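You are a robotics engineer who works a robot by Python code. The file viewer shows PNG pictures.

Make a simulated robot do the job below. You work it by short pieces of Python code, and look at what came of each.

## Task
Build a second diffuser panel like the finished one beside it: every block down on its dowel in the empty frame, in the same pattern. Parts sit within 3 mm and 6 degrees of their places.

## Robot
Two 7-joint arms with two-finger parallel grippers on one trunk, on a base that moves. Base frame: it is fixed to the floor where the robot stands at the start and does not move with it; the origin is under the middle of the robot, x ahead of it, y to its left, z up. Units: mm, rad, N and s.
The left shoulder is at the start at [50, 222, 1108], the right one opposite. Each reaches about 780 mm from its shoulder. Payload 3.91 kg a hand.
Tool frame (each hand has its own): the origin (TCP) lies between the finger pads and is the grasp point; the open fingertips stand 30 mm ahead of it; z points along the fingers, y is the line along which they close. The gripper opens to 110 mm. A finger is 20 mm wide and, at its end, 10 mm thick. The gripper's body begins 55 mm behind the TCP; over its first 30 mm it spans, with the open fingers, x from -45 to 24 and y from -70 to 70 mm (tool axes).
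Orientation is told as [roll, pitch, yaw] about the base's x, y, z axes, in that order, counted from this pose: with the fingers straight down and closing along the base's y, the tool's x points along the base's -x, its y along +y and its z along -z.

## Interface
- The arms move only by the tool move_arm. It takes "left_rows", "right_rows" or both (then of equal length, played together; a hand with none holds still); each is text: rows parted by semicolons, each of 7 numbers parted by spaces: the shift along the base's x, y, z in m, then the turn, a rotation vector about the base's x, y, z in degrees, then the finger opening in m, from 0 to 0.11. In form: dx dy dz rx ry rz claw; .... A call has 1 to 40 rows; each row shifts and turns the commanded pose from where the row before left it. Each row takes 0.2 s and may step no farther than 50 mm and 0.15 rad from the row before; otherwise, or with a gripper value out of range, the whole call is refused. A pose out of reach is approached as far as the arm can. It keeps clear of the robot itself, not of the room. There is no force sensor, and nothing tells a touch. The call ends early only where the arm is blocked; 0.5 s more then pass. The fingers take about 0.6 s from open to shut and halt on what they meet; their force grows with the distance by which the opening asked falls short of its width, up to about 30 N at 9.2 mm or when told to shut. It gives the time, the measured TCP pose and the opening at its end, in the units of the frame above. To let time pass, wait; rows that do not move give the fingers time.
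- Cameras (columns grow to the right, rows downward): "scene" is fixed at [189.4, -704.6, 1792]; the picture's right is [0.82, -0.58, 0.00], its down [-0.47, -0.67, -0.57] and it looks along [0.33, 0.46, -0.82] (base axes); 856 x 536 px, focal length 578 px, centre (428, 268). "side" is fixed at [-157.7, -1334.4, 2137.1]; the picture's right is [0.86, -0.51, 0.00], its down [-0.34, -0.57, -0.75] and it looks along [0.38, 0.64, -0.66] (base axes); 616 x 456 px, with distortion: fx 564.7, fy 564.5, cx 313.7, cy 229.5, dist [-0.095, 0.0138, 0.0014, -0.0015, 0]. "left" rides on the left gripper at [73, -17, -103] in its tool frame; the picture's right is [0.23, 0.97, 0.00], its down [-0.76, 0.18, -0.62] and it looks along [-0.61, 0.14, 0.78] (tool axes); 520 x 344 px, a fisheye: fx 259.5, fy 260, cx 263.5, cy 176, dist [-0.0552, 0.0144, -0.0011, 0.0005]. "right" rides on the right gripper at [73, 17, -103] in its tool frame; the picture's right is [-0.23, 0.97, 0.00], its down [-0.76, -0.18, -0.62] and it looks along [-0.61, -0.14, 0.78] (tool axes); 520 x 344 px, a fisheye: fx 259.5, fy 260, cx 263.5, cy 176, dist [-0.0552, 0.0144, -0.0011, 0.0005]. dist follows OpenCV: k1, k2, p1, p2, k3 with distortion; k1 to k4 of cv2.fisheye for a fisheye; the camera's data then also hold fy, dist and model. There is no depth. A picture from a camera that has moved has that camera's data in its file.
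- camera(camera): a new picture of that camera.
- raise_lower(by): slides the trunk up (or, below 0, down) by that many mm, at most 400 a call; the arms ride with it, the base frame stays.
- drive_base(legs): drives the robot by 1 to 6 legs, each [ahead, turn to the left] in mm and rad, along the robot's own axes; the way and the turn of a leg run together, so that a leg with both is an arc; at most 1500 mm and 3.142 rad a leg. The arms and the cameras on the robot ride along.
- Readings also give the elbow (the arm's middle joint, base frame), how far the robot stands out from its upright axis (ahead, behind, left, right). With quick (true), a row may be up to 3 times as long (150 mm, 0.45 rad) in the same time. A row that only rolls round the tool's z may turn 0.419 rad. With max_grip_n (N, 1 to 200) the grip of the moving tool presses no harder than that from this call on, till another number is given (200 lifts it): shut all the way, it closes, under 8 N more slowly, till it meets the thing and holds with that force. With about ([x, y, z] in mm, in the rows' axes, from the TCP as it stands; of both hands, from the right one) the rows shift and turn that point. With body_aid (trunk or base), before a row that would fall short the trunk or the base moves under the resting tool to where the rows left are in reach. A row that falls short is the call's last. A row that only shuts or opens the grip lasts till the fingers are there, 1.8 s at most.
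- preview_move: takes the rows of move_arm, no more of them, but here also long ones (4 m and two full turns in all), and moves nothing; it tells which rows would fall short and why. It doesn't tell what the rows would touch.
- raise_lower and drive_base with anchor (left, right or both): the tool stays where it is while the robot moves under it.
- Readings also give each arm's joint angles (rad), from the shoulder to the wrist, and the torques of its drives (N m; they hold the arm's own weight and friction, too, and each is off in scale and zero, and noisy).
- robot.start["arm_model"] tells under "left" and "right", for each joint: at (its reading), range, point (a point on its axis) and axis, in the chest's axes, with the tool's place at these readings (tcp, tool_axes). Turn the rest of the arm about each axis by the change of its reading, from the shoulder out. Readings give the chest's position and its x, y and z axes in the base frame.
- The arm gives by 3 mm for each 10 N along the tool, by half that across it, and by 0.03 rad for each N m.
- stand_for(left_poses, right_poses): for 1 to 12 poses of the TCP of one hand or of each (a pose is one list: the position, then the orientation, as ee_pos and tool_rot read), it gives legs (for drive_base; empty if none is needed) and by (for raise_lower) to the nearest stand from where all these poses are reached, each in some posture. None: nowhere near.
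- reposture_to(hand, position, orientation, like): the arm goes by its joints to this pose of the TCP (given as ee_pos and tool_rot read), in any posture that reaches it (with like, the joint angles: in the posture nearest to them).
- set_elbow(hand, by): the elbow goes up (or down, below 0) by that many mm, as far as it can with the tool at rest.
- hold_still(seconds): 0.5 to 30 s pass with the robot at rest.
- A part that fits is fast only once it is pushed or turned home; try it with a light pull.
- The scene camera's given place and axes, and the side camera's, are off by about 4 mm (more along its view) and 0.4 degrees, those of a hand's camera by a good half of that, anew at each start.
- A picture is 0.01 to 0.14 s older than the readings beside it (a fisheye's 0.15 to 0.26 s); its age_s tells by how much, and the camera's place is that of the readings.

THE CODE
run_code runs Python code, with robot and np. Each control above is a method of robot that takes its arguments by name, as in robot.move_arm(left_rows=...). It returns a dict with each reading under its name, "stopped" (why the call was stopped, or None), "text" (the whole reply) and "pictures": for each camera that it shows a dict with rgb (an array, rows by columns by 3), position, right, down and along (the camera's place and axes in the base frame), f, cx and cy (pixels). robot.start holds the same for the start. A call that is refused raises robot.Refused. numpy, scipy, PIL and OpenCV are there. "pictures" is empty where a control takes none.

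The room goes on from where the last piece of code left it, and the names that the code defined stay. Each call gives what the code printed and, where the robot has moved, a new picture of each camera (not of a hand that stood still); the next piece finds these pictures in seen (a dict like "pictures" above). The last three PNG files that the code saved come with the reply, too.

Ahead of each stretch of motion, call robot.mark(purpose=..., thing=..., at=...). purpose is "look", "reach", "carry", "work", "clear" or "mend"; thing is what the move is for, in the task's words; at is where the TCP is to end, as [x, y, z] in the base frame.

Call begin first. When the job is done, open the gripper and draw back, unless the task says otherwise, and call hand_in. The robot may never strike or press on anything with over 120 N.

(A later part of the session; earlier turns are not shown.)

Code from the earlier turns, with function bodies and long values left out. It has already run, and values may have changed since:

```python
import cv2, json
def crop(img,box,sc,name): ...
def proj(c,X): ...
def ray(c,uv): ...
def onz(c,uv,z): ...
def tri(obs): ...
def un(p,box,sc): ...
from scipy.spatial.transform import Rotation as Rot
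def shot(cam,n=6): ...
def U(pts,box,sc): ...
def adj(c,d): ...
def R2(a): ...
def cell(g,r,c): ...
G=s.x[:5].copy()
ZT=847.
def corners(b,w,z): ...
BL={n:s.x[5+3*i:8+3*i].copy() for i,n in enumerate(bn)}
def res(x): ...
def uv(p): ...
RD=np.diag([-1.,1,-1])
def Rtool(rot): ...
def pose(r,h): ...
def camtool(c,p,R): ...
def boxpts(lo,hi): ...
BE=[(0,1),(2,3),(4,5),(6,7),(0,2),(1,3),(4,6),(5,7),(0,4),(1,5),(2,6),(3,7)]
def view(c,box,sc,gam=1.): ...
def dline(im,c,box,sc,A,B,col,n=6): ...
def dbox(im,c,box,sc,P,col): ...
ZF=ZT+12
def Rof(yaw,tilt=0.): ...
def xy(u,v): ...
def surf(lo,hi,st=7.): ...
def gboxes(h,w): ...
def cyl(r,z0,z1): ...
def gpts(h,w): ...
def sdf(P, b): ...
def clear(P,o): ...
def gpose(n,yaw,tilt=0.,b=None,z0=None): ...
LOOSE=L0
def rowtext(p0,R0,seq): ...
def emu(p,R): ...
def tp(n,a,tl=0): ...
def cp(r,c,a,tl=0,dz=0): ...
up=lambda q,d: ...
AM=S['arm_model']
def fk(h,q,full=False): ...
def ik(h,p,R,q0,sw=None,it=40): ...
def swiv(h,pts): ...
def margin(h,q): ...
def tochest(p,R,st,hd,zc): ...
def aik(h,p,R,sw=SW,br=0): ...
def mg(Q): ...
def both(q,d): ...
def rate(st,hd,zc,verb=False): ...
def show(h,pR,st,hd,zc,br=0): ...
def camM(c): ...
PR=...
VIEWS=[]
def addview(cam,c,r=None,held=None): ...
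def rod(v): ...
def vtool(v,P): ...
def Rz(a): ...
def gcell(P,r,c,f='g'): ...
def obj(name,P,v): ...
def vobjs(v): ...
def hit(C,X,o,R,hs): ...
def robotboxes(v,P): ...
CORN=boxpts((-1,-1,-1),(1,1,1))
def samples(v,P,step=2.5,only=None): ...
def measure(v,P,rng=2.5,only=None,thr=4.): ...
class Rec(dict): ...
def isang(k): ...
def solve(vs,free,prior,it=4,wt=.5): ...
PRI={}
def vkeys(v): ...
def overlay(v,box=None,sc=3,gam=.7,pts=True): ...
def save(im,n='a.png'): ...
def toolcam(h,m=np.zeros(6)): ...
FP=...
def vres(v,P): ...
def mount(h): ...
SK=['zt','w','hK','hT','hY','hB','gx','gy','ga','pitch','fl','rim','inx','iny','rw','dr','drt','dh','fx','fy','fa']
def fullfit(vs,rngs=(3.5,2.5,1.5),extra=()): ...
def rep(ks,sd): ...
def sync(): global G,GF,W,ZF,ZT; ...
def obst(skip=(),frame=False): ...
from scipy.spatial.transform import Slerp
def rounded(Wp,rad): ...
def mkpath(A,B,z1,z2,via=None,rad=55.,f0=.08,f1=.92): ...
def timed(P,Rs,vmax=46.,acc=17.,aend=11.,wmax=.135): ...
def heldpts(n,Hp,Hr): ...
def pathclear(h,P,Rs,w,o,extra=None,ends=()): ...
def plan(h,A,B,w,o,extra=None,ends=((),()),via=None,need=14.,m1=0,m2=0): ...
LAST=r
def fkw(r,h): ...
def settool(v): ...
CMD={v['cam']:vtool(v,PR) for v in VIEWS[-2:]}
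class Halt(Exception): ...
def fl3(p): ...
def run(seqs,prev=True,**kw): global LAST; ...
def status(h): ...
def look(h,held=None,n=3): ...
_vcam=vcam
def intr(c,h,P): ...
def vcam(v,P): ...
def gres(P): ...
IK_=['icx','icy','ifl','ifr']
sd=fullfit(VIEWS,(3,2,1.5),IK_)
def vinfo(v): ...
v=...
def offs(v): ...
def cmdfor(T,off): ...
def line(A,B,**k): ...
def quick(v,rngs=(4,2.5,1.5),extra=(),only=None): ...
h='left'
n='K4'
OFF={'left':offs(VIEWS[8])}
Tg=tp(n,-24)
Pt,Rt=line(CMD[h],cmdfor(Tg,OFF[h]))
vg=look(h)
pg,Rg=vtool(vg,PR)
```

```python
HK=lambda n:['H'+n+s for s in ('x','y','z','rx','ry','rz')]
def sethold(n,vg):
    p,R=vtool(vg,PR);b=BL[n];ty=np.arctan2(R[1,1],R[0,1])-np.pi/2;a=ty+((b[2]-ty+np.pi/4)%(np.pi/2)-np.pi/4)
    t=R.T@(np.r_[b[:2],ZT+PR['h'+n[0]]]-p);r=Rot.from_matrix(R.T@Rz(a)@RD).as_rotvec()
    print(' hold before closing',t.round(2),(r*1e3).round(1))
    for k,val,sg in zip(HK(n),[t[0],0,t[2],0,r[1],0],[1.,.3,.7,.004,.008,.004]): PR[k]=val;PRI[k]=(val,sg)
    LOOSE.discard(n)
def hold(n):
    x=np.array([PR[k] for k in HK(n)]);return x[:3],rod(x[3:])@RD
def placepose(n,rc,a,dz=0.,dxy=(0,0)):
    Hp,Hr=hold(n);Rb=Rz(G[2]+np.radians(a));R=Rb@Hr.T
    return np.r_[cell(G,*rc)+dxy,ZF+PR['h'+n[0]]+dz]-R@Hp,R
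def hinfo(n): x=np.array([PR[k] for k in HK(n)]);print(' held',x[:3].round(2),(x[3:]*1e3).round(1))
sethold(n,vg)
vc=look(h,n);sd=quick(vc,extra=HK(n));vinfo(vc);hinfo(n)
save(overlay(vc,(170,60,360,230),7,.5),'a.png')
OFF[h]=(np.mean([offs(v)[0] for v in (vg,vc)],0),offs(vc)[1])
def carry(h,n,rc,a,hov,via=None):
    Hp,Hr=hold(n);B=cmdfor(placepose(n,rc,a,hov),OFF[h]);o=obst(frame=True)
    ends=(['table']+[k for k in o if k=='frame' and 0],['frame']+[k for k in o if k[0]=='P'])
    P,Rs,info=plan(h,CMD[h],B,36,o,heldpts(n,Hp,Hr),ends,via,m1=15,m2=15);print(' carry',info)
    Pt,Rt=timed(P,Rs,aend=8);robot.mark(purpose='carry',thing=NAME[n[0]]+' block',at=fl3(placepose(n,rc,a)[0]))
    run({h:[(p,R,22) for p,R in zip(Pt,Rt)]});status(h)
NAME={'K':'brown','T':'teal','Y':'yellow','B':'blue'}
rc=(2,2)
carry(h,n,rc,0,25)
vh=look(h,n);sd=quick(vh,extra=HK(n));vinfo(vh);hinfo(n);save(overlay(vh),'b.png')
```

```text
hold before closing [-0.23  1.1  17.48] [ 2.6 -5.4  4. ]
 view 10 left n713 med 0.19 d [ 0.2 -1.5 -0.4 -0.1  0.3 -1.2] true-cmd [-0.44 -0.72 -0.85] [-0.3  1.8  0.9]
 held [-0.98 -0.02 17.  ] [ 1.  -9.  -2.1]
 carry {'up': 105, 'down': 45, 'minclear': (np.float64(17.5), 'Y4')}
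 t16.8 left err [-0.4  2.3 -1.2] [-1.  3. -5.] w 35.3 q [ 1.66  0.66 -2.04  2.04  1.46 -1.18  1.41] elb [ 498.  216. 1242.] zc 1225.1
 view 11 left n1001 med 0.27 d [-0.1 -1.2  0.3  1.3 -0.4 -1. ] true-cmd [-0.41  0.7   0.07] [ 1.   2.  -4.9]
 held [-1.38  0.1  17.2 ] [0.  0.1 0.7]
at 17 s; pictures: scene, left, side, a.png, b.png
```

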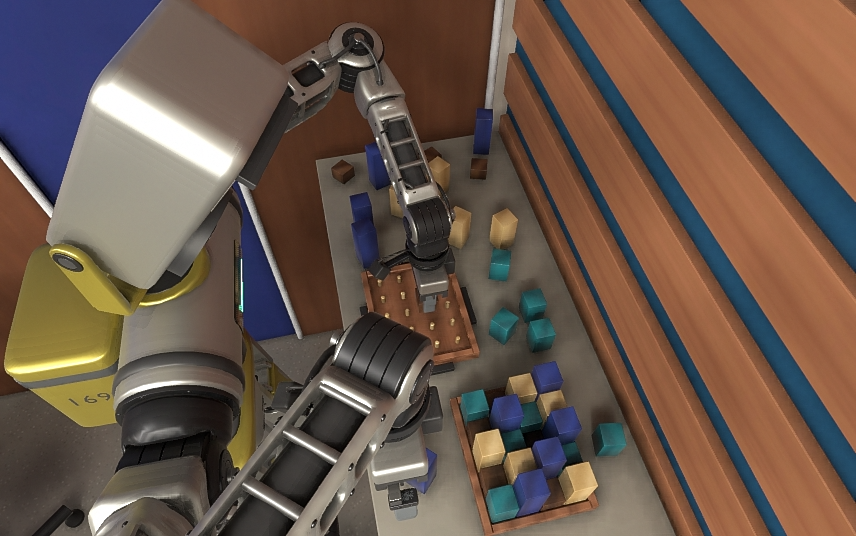

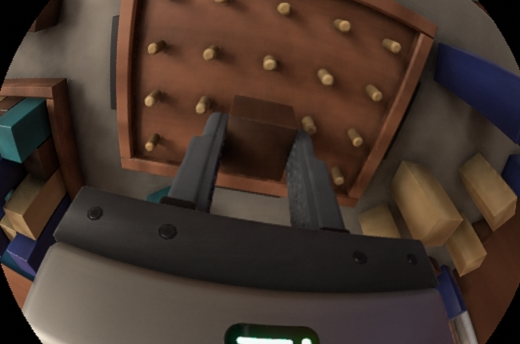

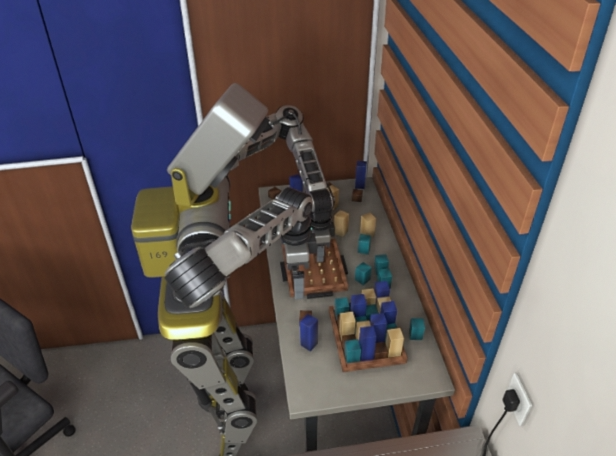

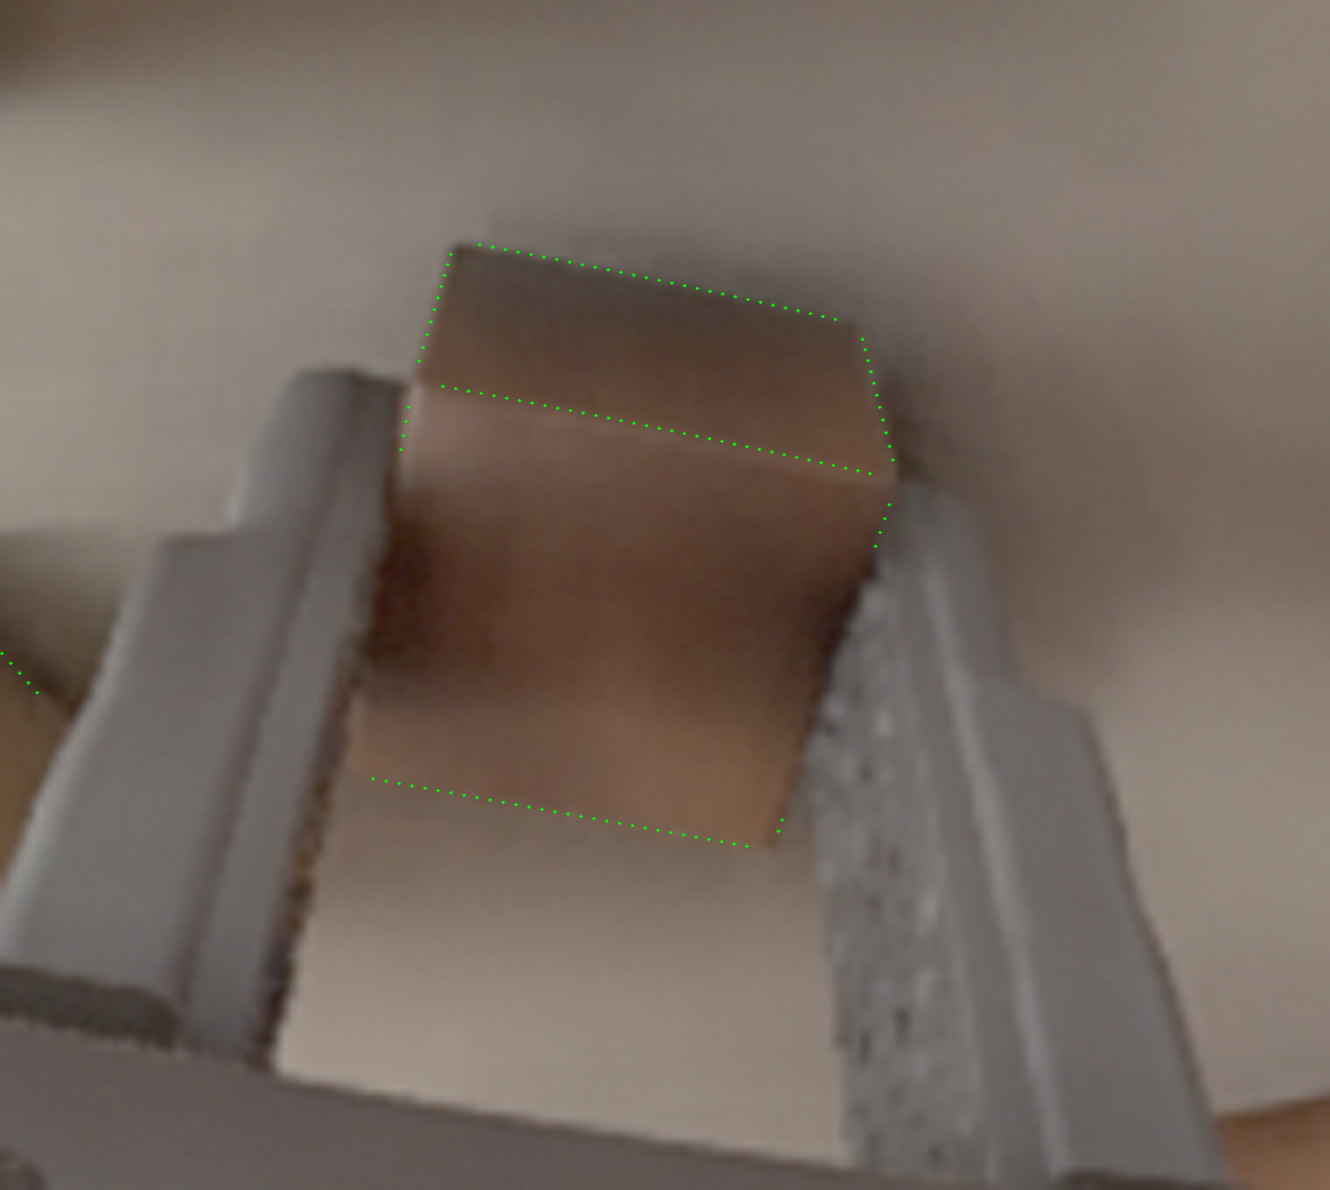

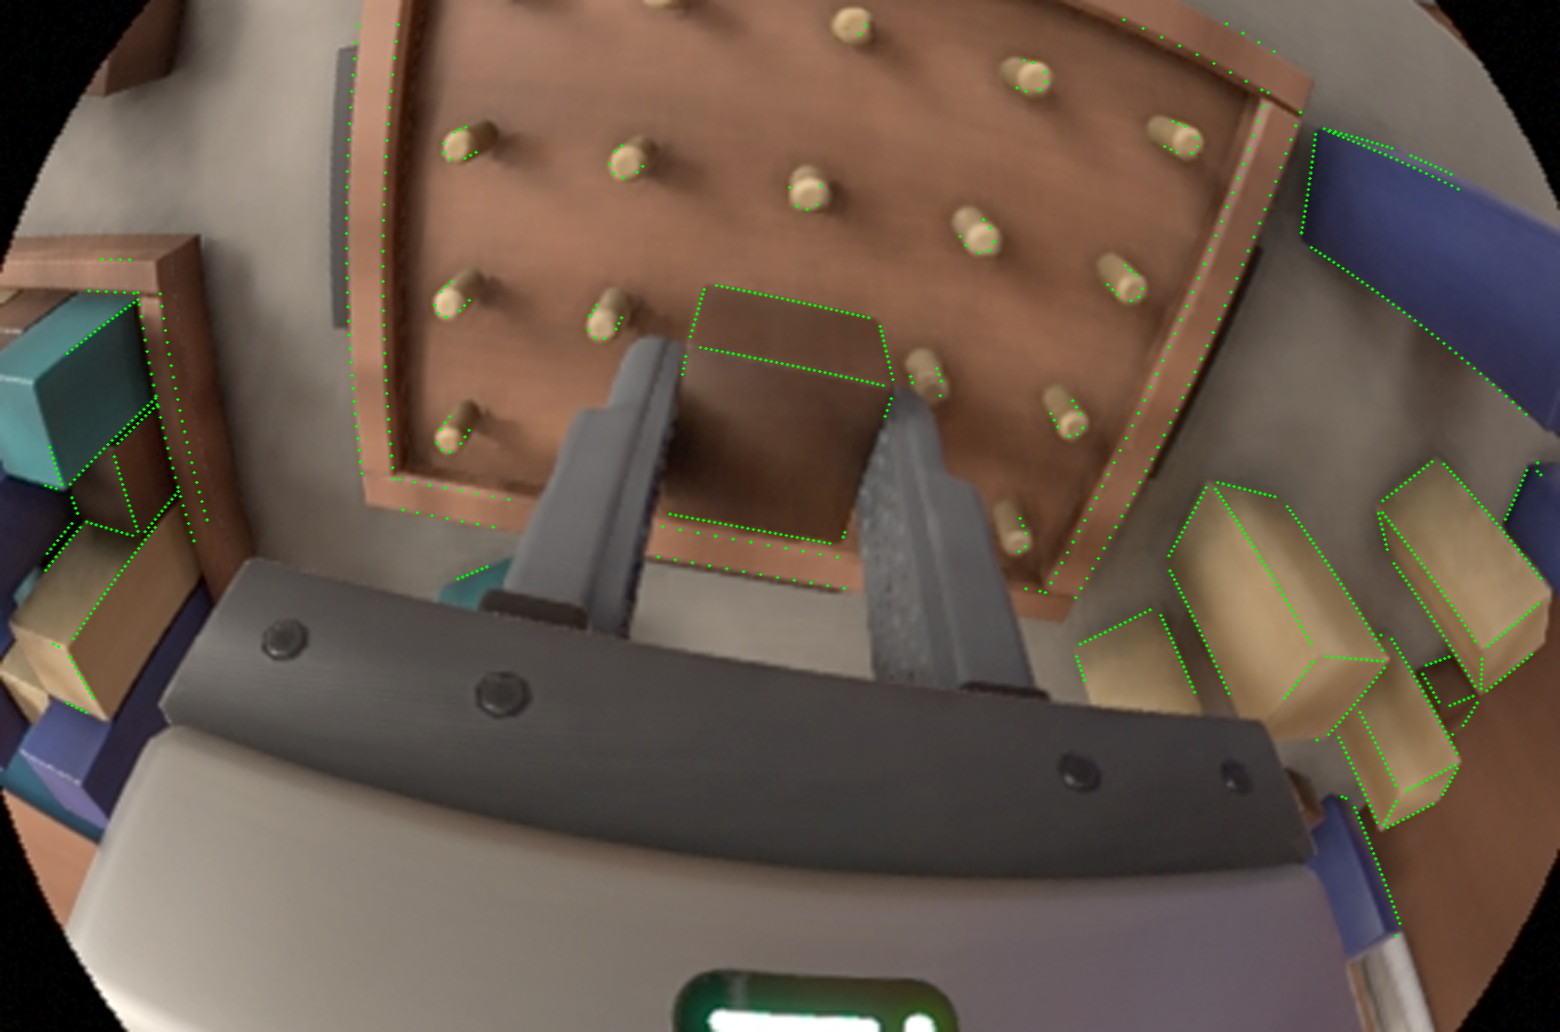

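```python
save(overlay(vh,(110,0,280,170),8,.7),'a.png')
save(overlay(vh,(270,0,440,210),7,.7),'b.png')
```

```text
at 17 s; pictures: a.png, b.png
```

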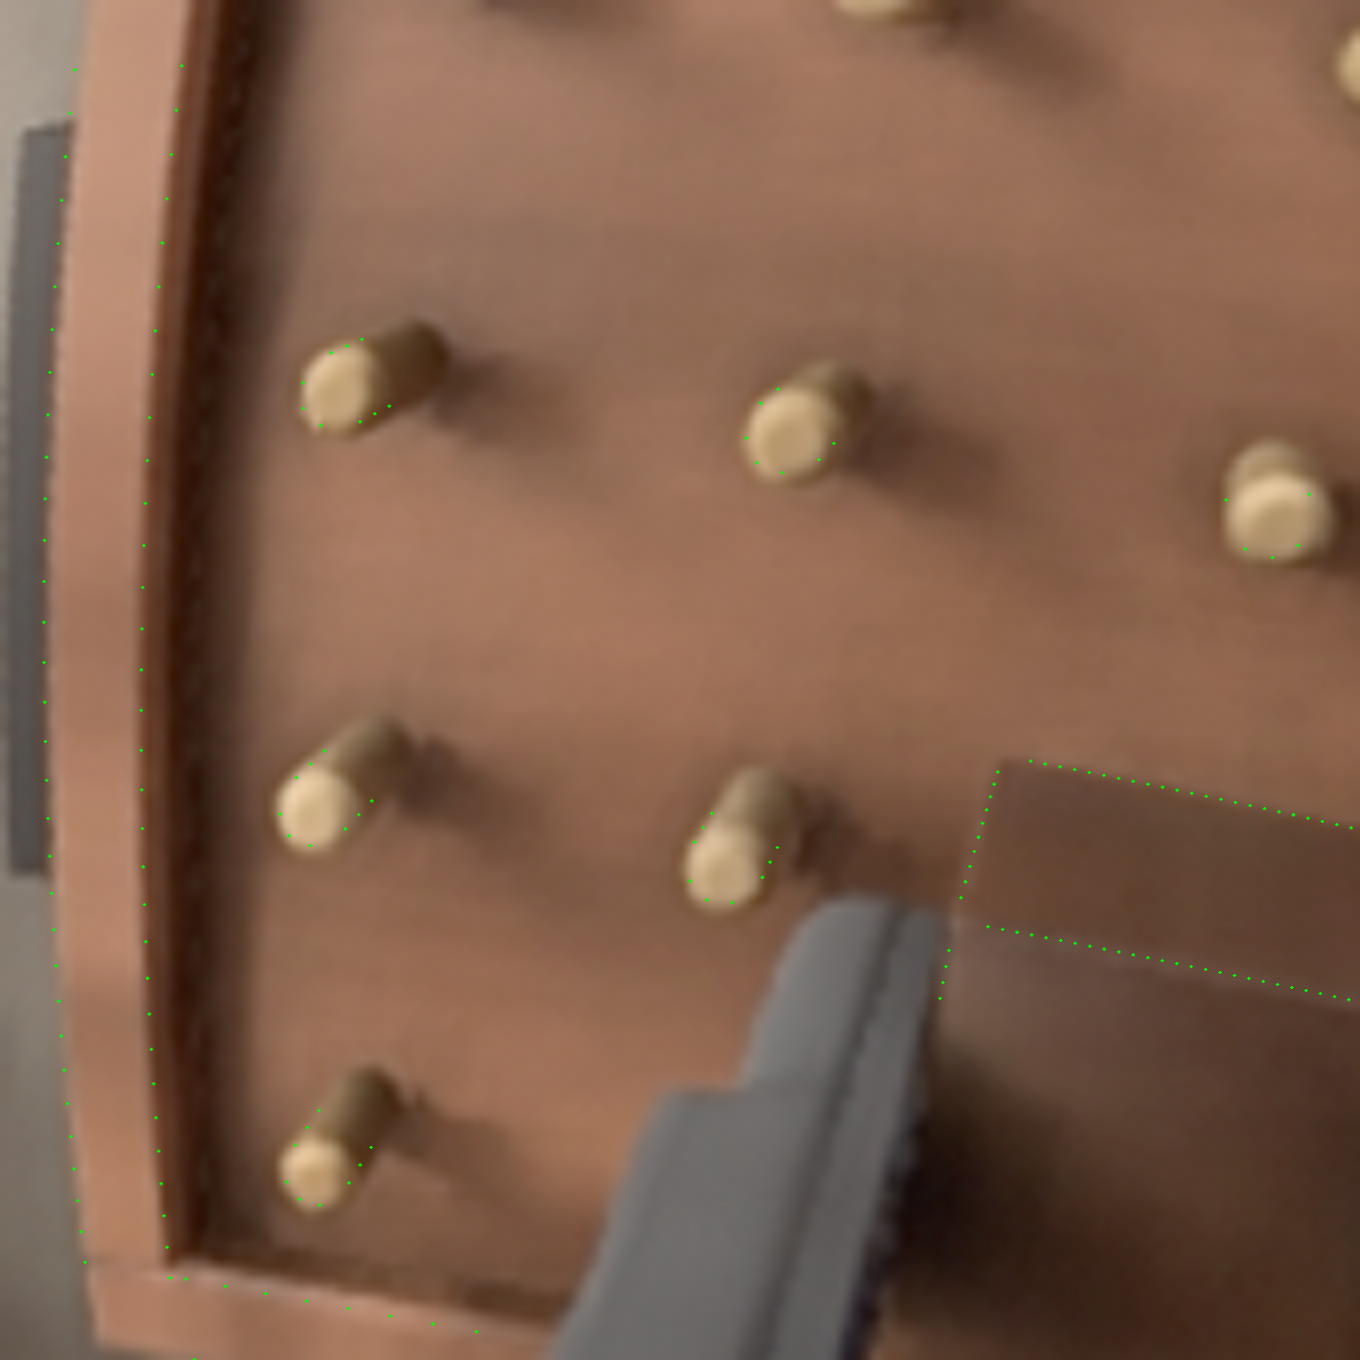

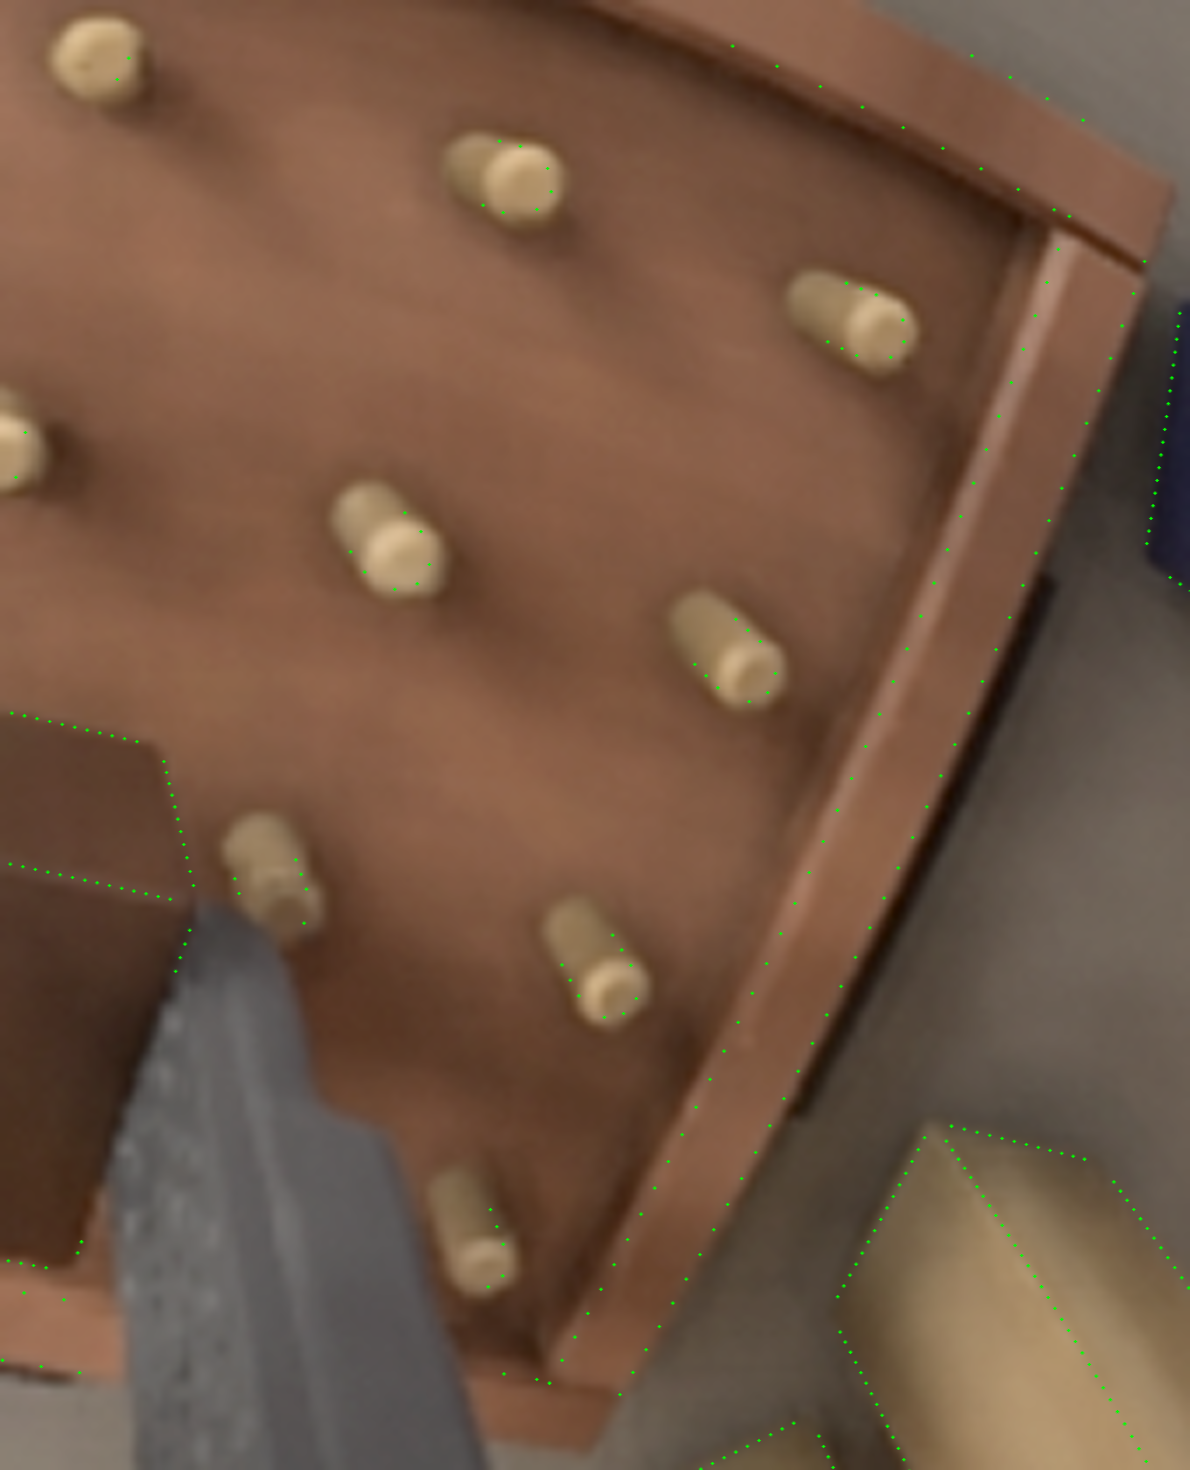

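```python
im=vh['img'];print(im[100,150],im[30,250],im[80,300],im[63,268],im[48,162])
fl=im[20:130,140:380].reshape(-1,3);k=np.median(fl[:,1]/fl[:,0]);print(k)
c=im[...,1]-k*im[...,0]
save(cv2.resize(np.clip(c[0:210,110:440]*7+50,0,255).astype(np.uint8),None,fx=5,fy=5,interpolation=cv2.INTER_CUBIC))
```

```text
[189.667 152.    105.   ] [117.667  74.     52.667] [91.667 54.    35.667] [176.    139.333  92.667] [49.    24.667 11.667]
0.61031514
at 17 s; pictures: a.png
```

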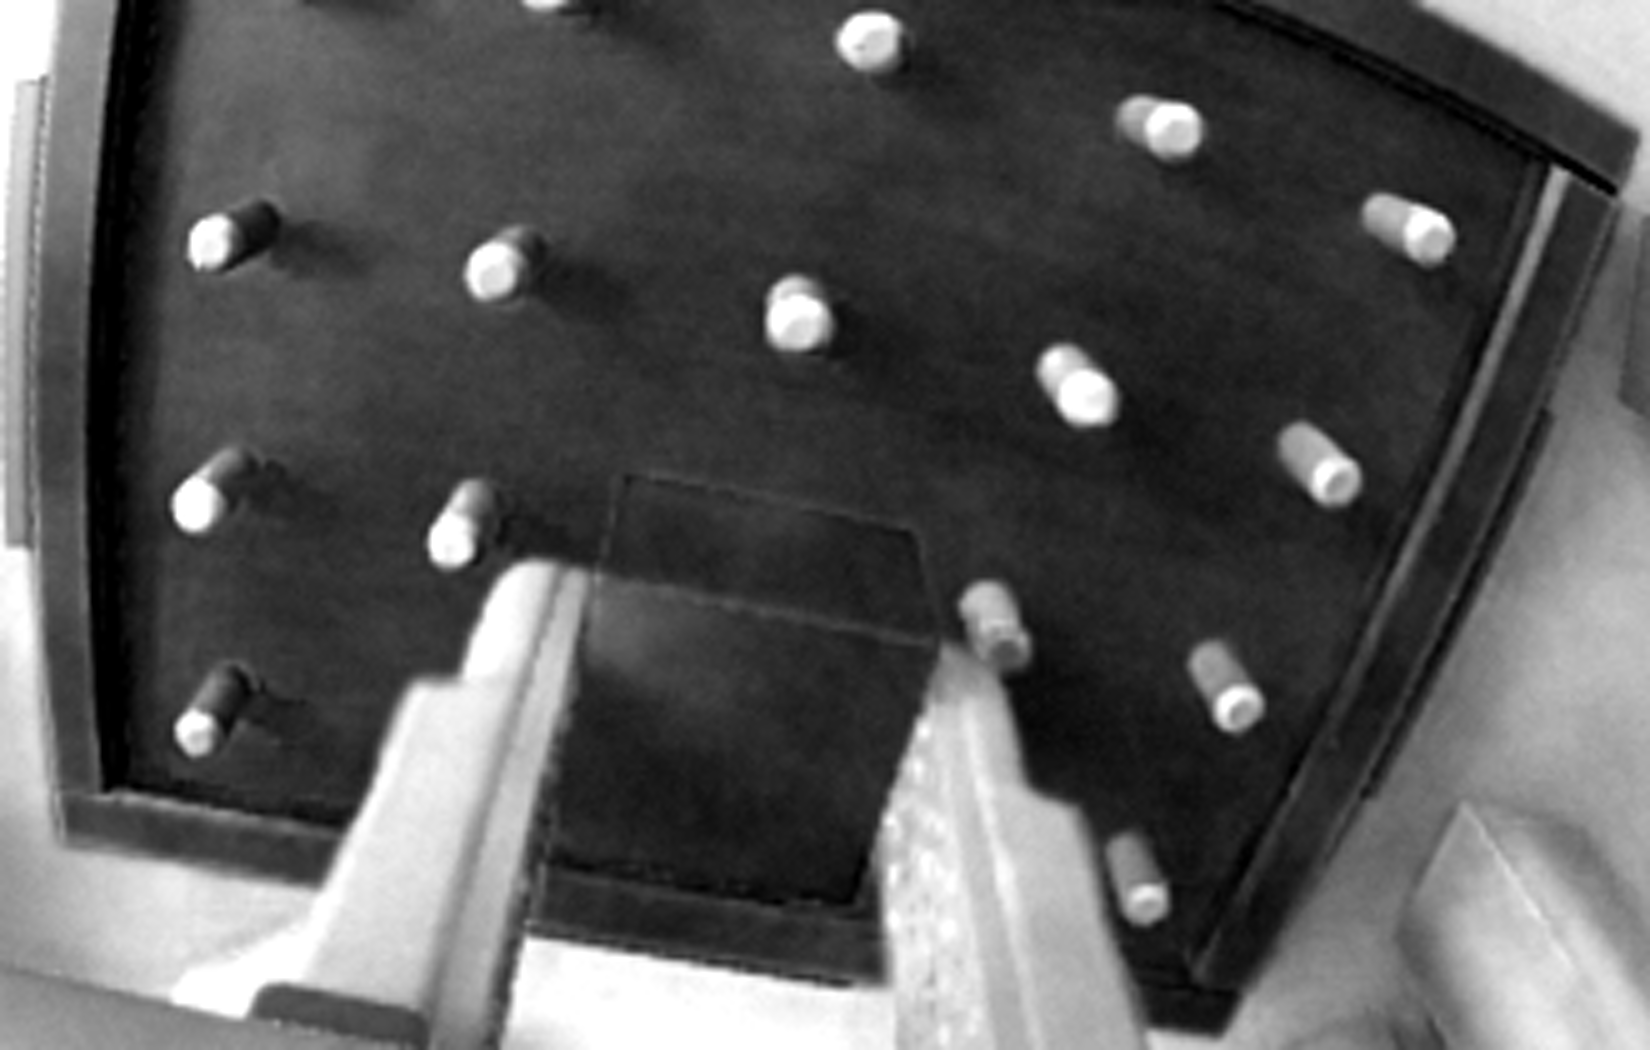

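```python
PR.update(dr=3.7,drt=3.6,gfl=14.)
_obj=obj
def obj(name,P,v):
    k=name[0]
    if k in 'DEC':
        r,c=int(name[1]),int(name[2]);h=P['dh']-P['gfl'];rr=P['drt'] if k=='E' else P['dr']
        return np.r_[gcell(P,r,c),P['zt']+P['gfl']+h/2],np.eye(3),np.array([rr,rr,h/2])
    return _obj(name,P,v)
def samples(v,P,step=2.5,only=None):
    c=vcam(v,P);C=c['position'];ns=vobjs(v);ob={n:obj(n,P,v) for n in ns};out=[]
    for n in ns:
        if only and not only(n): continue
        o,R,hs=ob[n];a=(C-o)@R
        if (o-C)@c['along']<0.25*np.linalg.norm(o-C) and n[0]!='R': continue
        if n[0]=='D':
            d=a[:2]/np.linalg.norm(a[:2]);t=np.array([-d[1],d[0]]);L=np.linalg.norm(np.diff(proj(c,[o-[0,0,hs[2]],o+[0,0,hs[2]]]),axis=0));dist=np.linalg.norm(a)
            if dist>420: continue
            if L>5:
                for s in (-1,1):
                    for z in np.linspace(-.7,.5,int(np.clip(L/3,2,5))): out.append((n,np.r_[s*t,z],np.array([0,0,1.])))
            for ph in (np.linspace(-1.5,1.5,9) if dist<270 else (-1,0,1)):
                e=-d*np.cos(ph)+t*np.sin(ph);out.append(('E'+n[1:],np.r_[e,1],np.array([-e[1],e[0],0])))
            if dist<270 and L>5:
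                for ph in (-.9,-.3,.3,.9):
                    e=d*np.cos(ph)+t*np.sin(ph);out.append(('C'+n[1:],np.r_[e,-1],np.array([-e[1],e[0],0])))
            continue
        for i,j in BE:
            A,B=CORN[i],CORN[j];ax=np.argmax(np.abs(A-B));oth=[k for k in range(3) if k!=ax]
            f=[A[k]*a[k]-hs[k] for k in oth]
            if max(f)<=0: continue
            if n[0]=='R':
                if A[2]<0 or ax==2 or hs[ax]<20: continue
                if A[1-ax]!=(1 if int(n[2])%2 else -1): continue   # outer edges only
            if n[0] in 'FP' and ax!=2 and A[2]<0: continue
            if min(f)>0:
                mid=(A+B)/2;wd=[]
                for k in oth:
                    m2=mid.copy();m2[k]*=-1;q=proj(c,o+(np.array([mid,m2,A,B])*hs)@R.T);tt=q[3]-q[2];tt/=np.linalg.norm(tt)+1e-9;e=q[1]-q[0];wd.append(abs(e[0]*tt[1]-e[1]*tt[0]))
                if min(wd)<3: continue
            q=proj(c,o+(np.array([A,B])*hs)@R.T);L=np.linalg.norm(q[1]-q[0])
            if L<6: continue
            m=min(.3,max(2.5/L,.06))
            for s in np.linspace(m,1-m,int(np.clip(L/step,2,25))): out.append((n,A+(B-A)*s,(B-A)/2))
    for n in {s[0] for s in out}-set(ob): ob[n]=obj(n,P,v)
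    if not out: return None
    N=np.array([s[0] for s in out]);Lc=np.array([s[1] for s in out])
    X=np.array([ob[n][0]+ob[n][1]@(l*ob[n][2]) for n,l,t in out]);T=np.array([ob[n][1]@t for n,l,t in out])
    q=proj(c,X);t=proj(c,X+T*.5)-q;t/=np.linalg.norm(t,axis=1)[:,None]+1e-12;nn=np.c_[-t[:,1],t[:,0]]
    H_,W_=v['img'].shape[:2];ok=(q[:,0]>5)&(q[:,0]<W_-6)&(q[:,1]>5)&(q[:,1]<H_-6)
    if v['cam'] in AM: ok&=np.hypot(q[:,0]-c['cx'],q[:,1]-c['cy'])<250
    key=np.array([('D'+n[1:]) if n[0] in 'EC' else n for n in N])
    for n in ns:
        o,R,hs=ob[n];g=0.0012*np.linalg.norm(o-C)*(1 if n[0]!='R' else 0)+.3*(n[0]!='R');g=g*(2.5 if v['cam'] in AM else 1.3)
        ok&=~(hit(C,X,o,R,hs+min(g,1.6))&(key!=n))
    for o,R,hs in robotboxes(v,P): ok&=~hit(C,X,o,R,hs)
    return N[ok],Lc[ok],q[ok],nn[ok]
_measure=measure
def measure(v,P,rng=2.5,only=None,thr=3.):
    _measure(v,P,rng,only,thr);m=v['m']
    if m is not None and len(m['N']):
        m['s']=m['s']*np.where(np.char.startswith(m['N'],'R'),2.,1.)*np.where(np.char.startswith(m['N'],'F'),1.4,1.)
SK=[k for k in SK if k!='rw']+['gfl'];PRI['pitch']=(38,.03)
def allH(vs): return [k for n in {v['held'] for v in vs if v['held']} for k in HK(n)]
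sd=fullfit(VIEWS,(2.5,2,1.5),IK_+allH(VIEWS));rep(SK+IK_,sd);sync()
for v in VIEWS[8:]: vinfo(v)
hinfo('K4');rep(HK('K4'),sd)
for k in AM: print(k,toolcam(k,mount(k))['position'],mount(k)[3:]*1000)
save(overlay(vh,(110,0,440,210),5,.7),'a.png')
```

```text
zt 846.585(0.61), w 35.404(0.04), hK 29.243(0.11), hT 54.506(0.12), hY 79.585(0.11), hB 104.239(0.16), gx 485.288(0.39), gy -241.504(0.33), ga -0.379(0.00), pitch 37.999(0.02), fl 16.110(0.21), rim 23.504(0.25), inx 78.166(0.16), iny 97.305(0.16), dr 3.555(0.07), drt 3.163(0.09), dh 31.590(0.31), fx 476.523(0.45), fy -549.315(0.38), fa -0.380(0.00), gfl 16.336(0.37), icx 0.333(0.25), icy 0.081(0.19), ifl -0.251(0.14), ifr -0.061(0.21)
 view 8 left n850 med 0.17 d [-0.4  0.4 -1.   0.2  0.6  0.3] true-cmd [ 0.97  0.41 -2.71] [-6.5  0.1 -1.4]
 view 9 left n664 med 0.20 d [ 0.6 -0.9  1.1 -0.2  0.9  0.3] true-cmd [-0.   -0.3  -0.52] [-0.5  2.4  2.6]
 view 10 left n642 med 0.18 d [-0.2 -0.8 -0.7 -0.4  0.3 -0.6] true-cmd [-0.78  0.   -1.09] [-0.6  1.8  1.5]
 view 11 left n958 med 0.20 d [-0.3 -0.9  0.2  1.5 -0.3 -0.1] true-cmd [-0.57  1.    0.  ] [ 1.1  2.2 -3.9]
 held [-0.94  0.04 17.24] [  1.6 -10.3  -2.2]
HK4x -0.939(0.32), HK4y 0.039(0.14), HK4z 17.239(0.49), HK4rx 0.002(0.00), HK4ry -0.010(0.00), HK4rz -0.002(0.00)
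left [ 72.568 -12.759 -98.127] [-0.032  0.059 -1.723]
right [  73.056   17.22  -103.294] [-0.556 -0.338  3.181]
at 17 s; pictures: a.png
```

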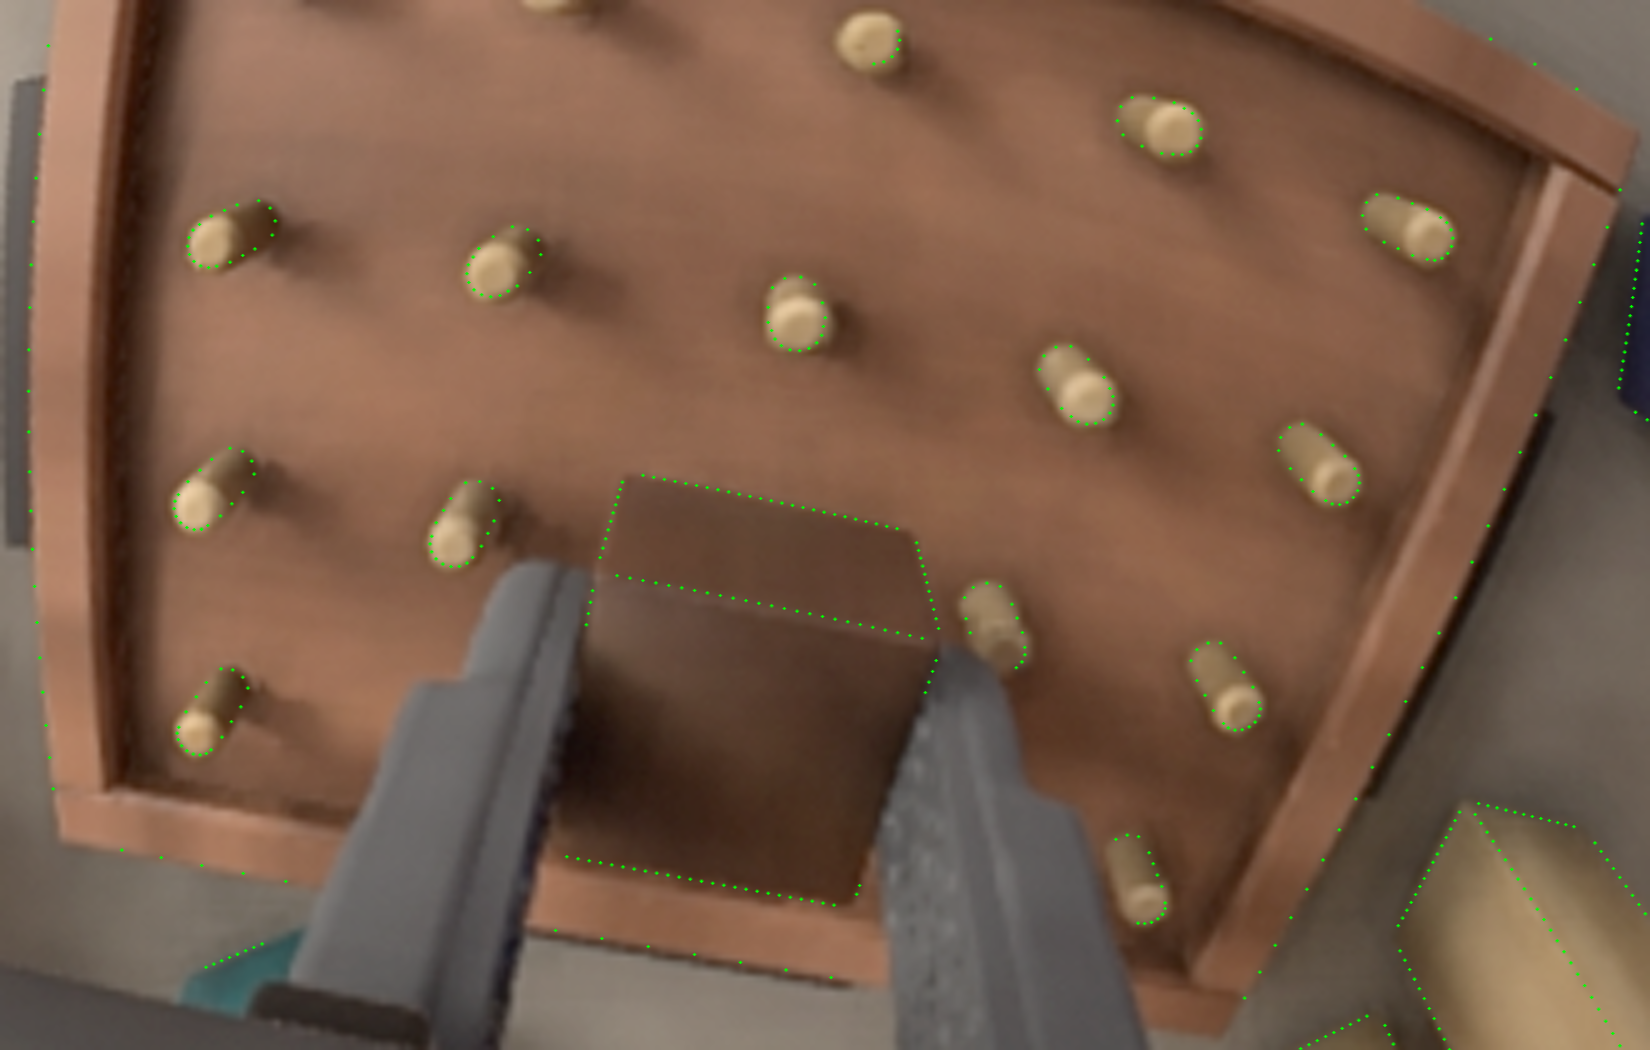

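```python
def berr(v,n,rc):
    o,Rb,hs=obj('H'+n,PR,v);bot=o-Rb[:,2]*hs[2];e=Rz(G[2]).T@(bot-np.r_[cell(G,*rc),ZF]);rv=Rot.from_matrix(Rz(G[2]).T@Rb).as_euler('ZYX')
    rv[0]=(rv[0]+np.pi/4)%(np.pi/2)-np.pi/4;print(' block bottom vs seat (u,v,z)',e.round(2),'yaw,pitch,roll mrad',(rv*1e3).round(1));return e,rv
h='left';n='K4';berr(vh,n,rc)
OFF[h]=offs(vh)
Pt,Rt=line(CMD[h],cmdfor(placepose(n,rc,0,17.5),OFF[h]),acc=5,aend=4);print(len(Pt))
run({h:[(p,R,22) for p,R in zip(Pt,Rt)]},prev=False);status(h)
v2=look(h,n);quick(v2,(3,2,1.5));vinfo(v2);berr(v2,n,rc)
```

```text
block bottom vs seat (u,v,z) [-0.82  1.06 26.51] yaw,pitch,roll mrad [-4.6 -0.4  0.5]
3
 t17.8 left err [0.1 0.9 0.7] [0. 2. 2.] w 35.3 q [ 1.64  0.65 -2.04  2.02  1.44 -1.17  1.42] elb [ 502.  213. 1234.] zc 1225.1
 view 12 left n911 med 0.20 d [-0.2 -0.5 -0.2  0.4 -0.8 -1.2] true-cmd [-0.33  0.78  0.18] [1.9 1.8 0.8]
 block bottom vs seat (u,v,z) [ 0.31 -0.07 17.67] yaw,pitch,roll mrad [ 4.7 -0.1  0.9]
at 18 s; pictures: scene, left, side
```

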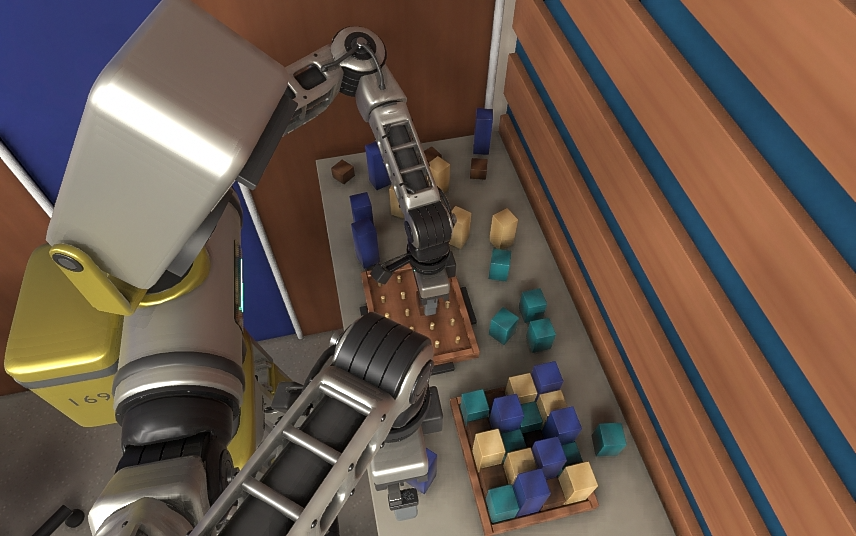

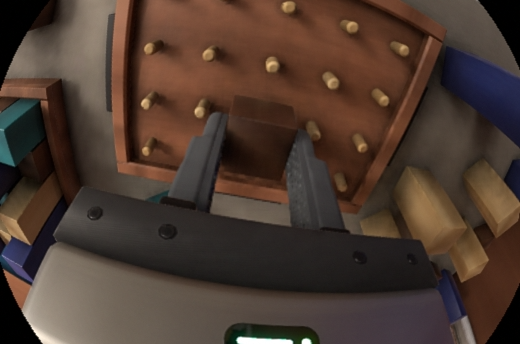

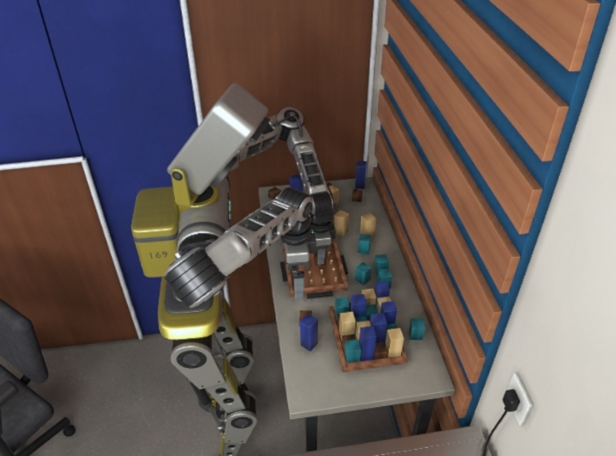

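```python
OFF[h]=(offs(v2)[0],Rot.from_matrix([offs(v2)[1],offs(vh)[1]]).mean().as_matrix())
Pt,Rt=line(CMD[h],cmdfor(placepose(n,rc,0,-1.5),OFF[h]),vmax=7,acc=5,aend=4,wmax=.05);print(len(Pt))
run({h:[(p,R,22) for p,R in zip(Pt,Rt)]},prev=False);status(h)
v3=look(h,n);H0_=[PR[k] for k in HK(n)];quick(v3,(3,2,1.5),HK(n));vinfo(v3);hinfo(n);berr(v3,n,rc);print(LAST['left_joint torques'],v2['r']['left_joint torques'])
save(overlay(v3,(110,0,440,210),5,.7),'a.png')
```

```text
4
 t18.9 left err [0.3 1.6 3.1] [0. 0. 5.] w 35.3 q [ 1.6   0.64 -2.06  2.    1.4  -1.14  1.42] elb [ 506.  212. 1227.] zc 1225.3
 view 13 left n831 med 0.25 d [-0.2 -0.9 -0.5 -0.2  0.4  0.2] true-cmd [-0.44  0.99  1.91] [0.7 0.8 4.1]
 held [-1.    0.19 17.45] [  1.1 -10.6  -0.7]
 block bottom vs seat (u,v,z) [-0.05  0.32  0.03] yaw,pitch,roll mrad [ 4.1 -1.7  0.2]
[10.24, -0.91, 3.52, -0.74, -0.72, 0.45, 0.18] [12.88, -0.31, 4.85, 0.32, -0.26, 0.01, 0.11]
at 19 s; pictures: scene, left, side, a.png
```

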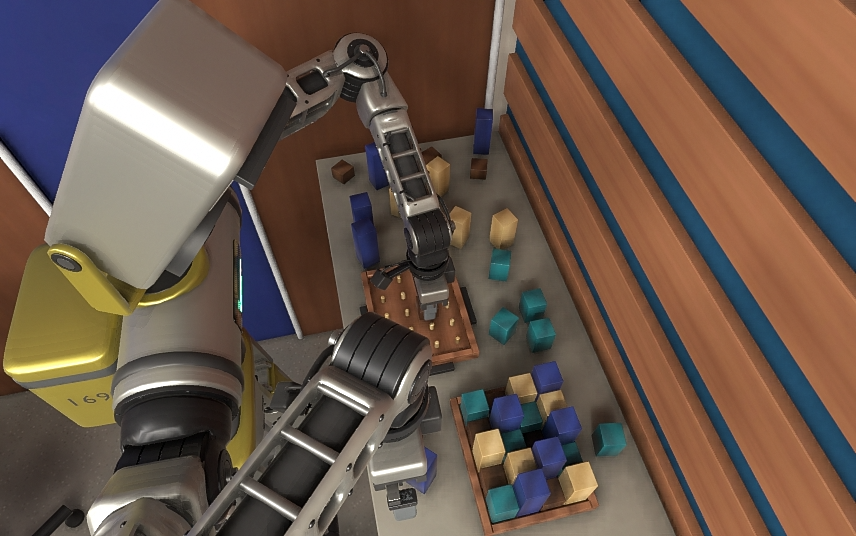

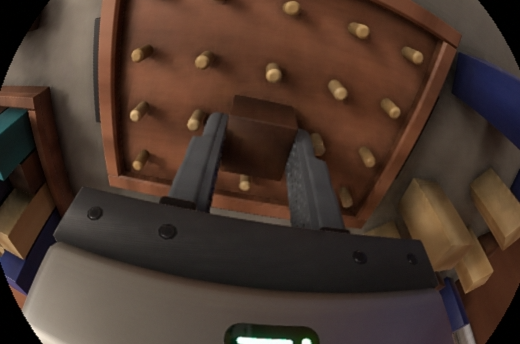

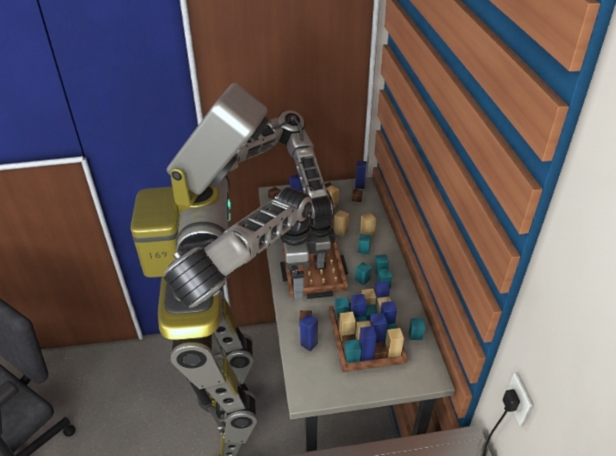

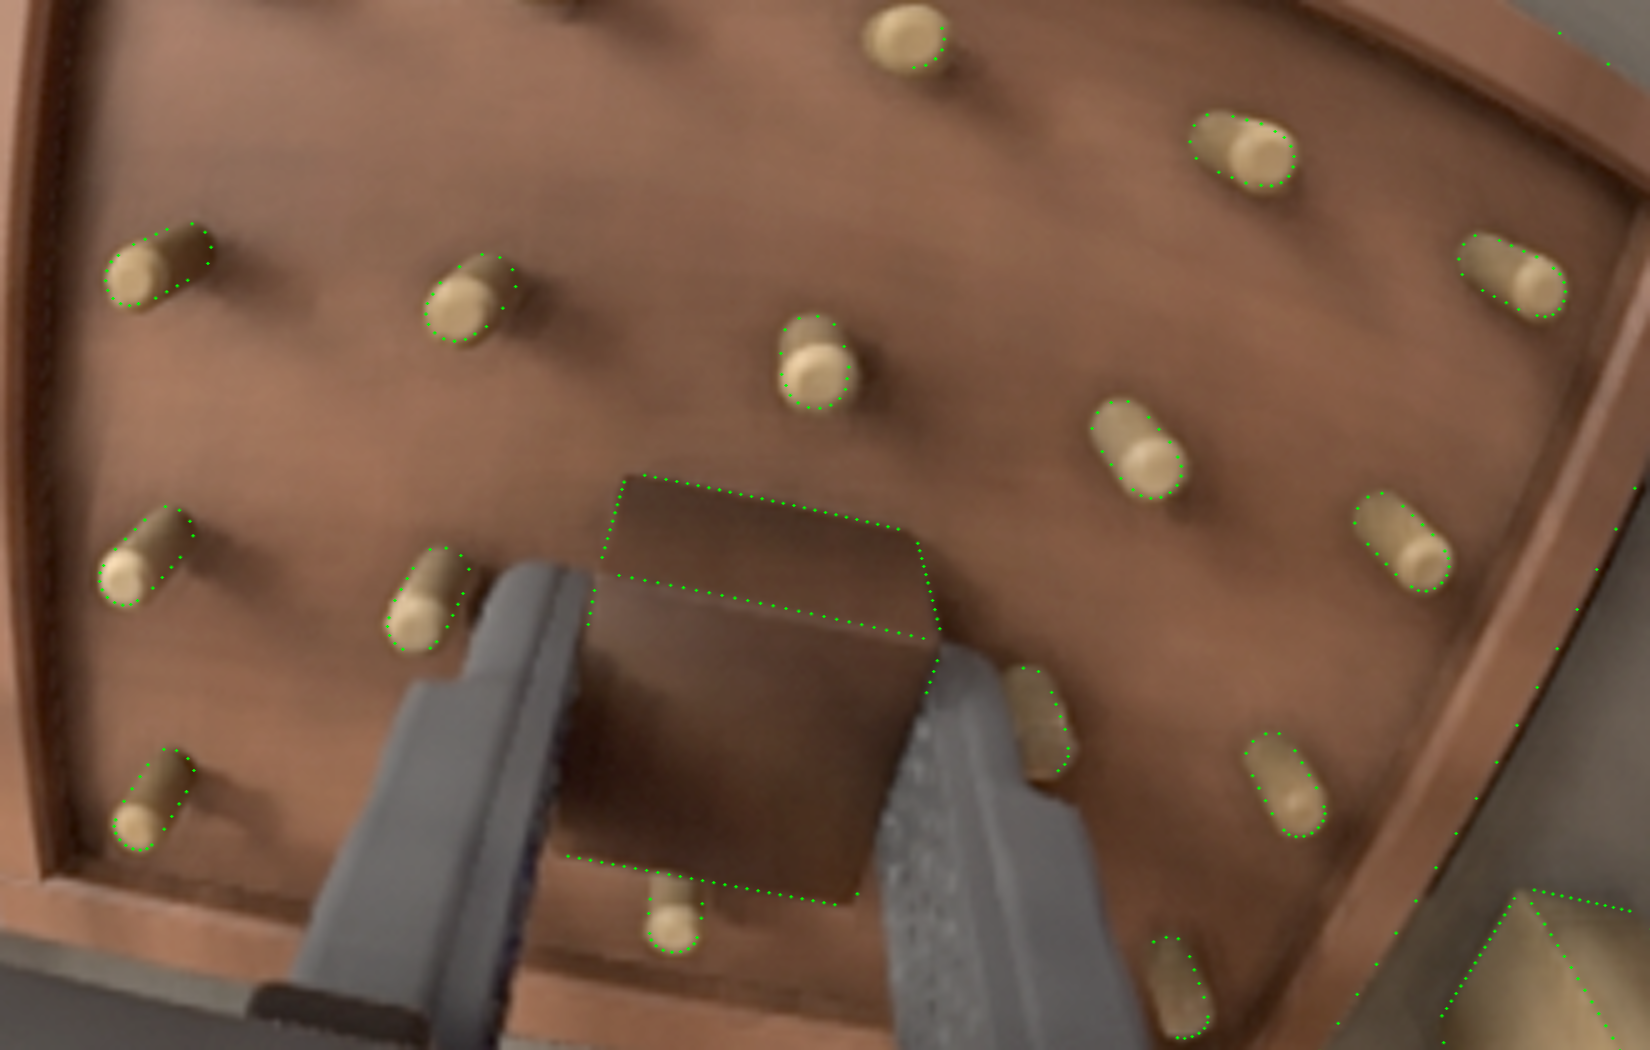

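```python
p0,R0=CMD[h]
robot.mark(purpose='work',thing='brown block on its dowel: press home and light pull',at=fl3(p0))
run({h:[(p0+[0,0,-2.5],R0,22),(p0+[0,0,-5],R0,22)]},prev=False);status(h);print(LAST['left_joint torques'])
v4=look(h,n);quick(v4,(3,2,1.5),HK(n));vinfo(v4);hinfo(n);berr(v4,n,rc)
run({h:[(p0+[0,0,0],R0,22),(p0+[0,0,4],R0,22)]},prev=False);status(h);print(LAST['left_joint torques'])
v5=look(h,n);quick(v5,(3,2,1.5),HK(n));vinfo(v5);hinfo(n);berr(v5,n,rc)
```

```text
t19.6 left err [0.4 1.3 8.1] [0. 0. 5.] w 35.3 q [ 1.6   0.64 -2.05  1.99  1.4  -1.14  1.42] elb [ 503.  209. 1221.] zc 1225.5
[9.03, -1.37, 2.98, -1.75, -1.09, 0.84, 0.06]
 view 14 left n831 med 0.25 d [-0.9 -0.3 -0.8 -0.8 -0.5  0.1] true-cmd [-0.39  0.82  6.82] [ 0.3 -0.6  4.6]
 held [-1.02  0.18 17.47] [  1.4 -10.9  -0.7]
 block bottom vs seat (u,v,z) [ 0.14  0.16 -0.08] yaw,pitch,roll mrad [ 4.7 -3.4  0. ]
 t20.5 left err [2.9 1.8 0.1] [2. 3. 5.] w 35.3 q [ 1.61  0.63 -2.07  1.99  1.41 -1.13  1.42] elb [ 506.  207. 1230.] zc 1227.1
[14.23, 0.33, 6.0, -0.26, -0.42, -0.02, 0.09]
 view 15 left n856 med 0.21 d [-1.2 -0.7 -1.5  0.1 -0.3 -1.1] true-cmd [ 0.4   0.5  -1.49] [2.9 3.2 2.9]
 held [-0.98  0.22 17.43] [  0.9 -10.9  -0.7]
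 block bottom vs seat (u,v,z) [0.76 0.25 0.64] yaw,pitch,roll mrad [2.9 1.1 1.6]
at 21 s; pictures: scene, side
```

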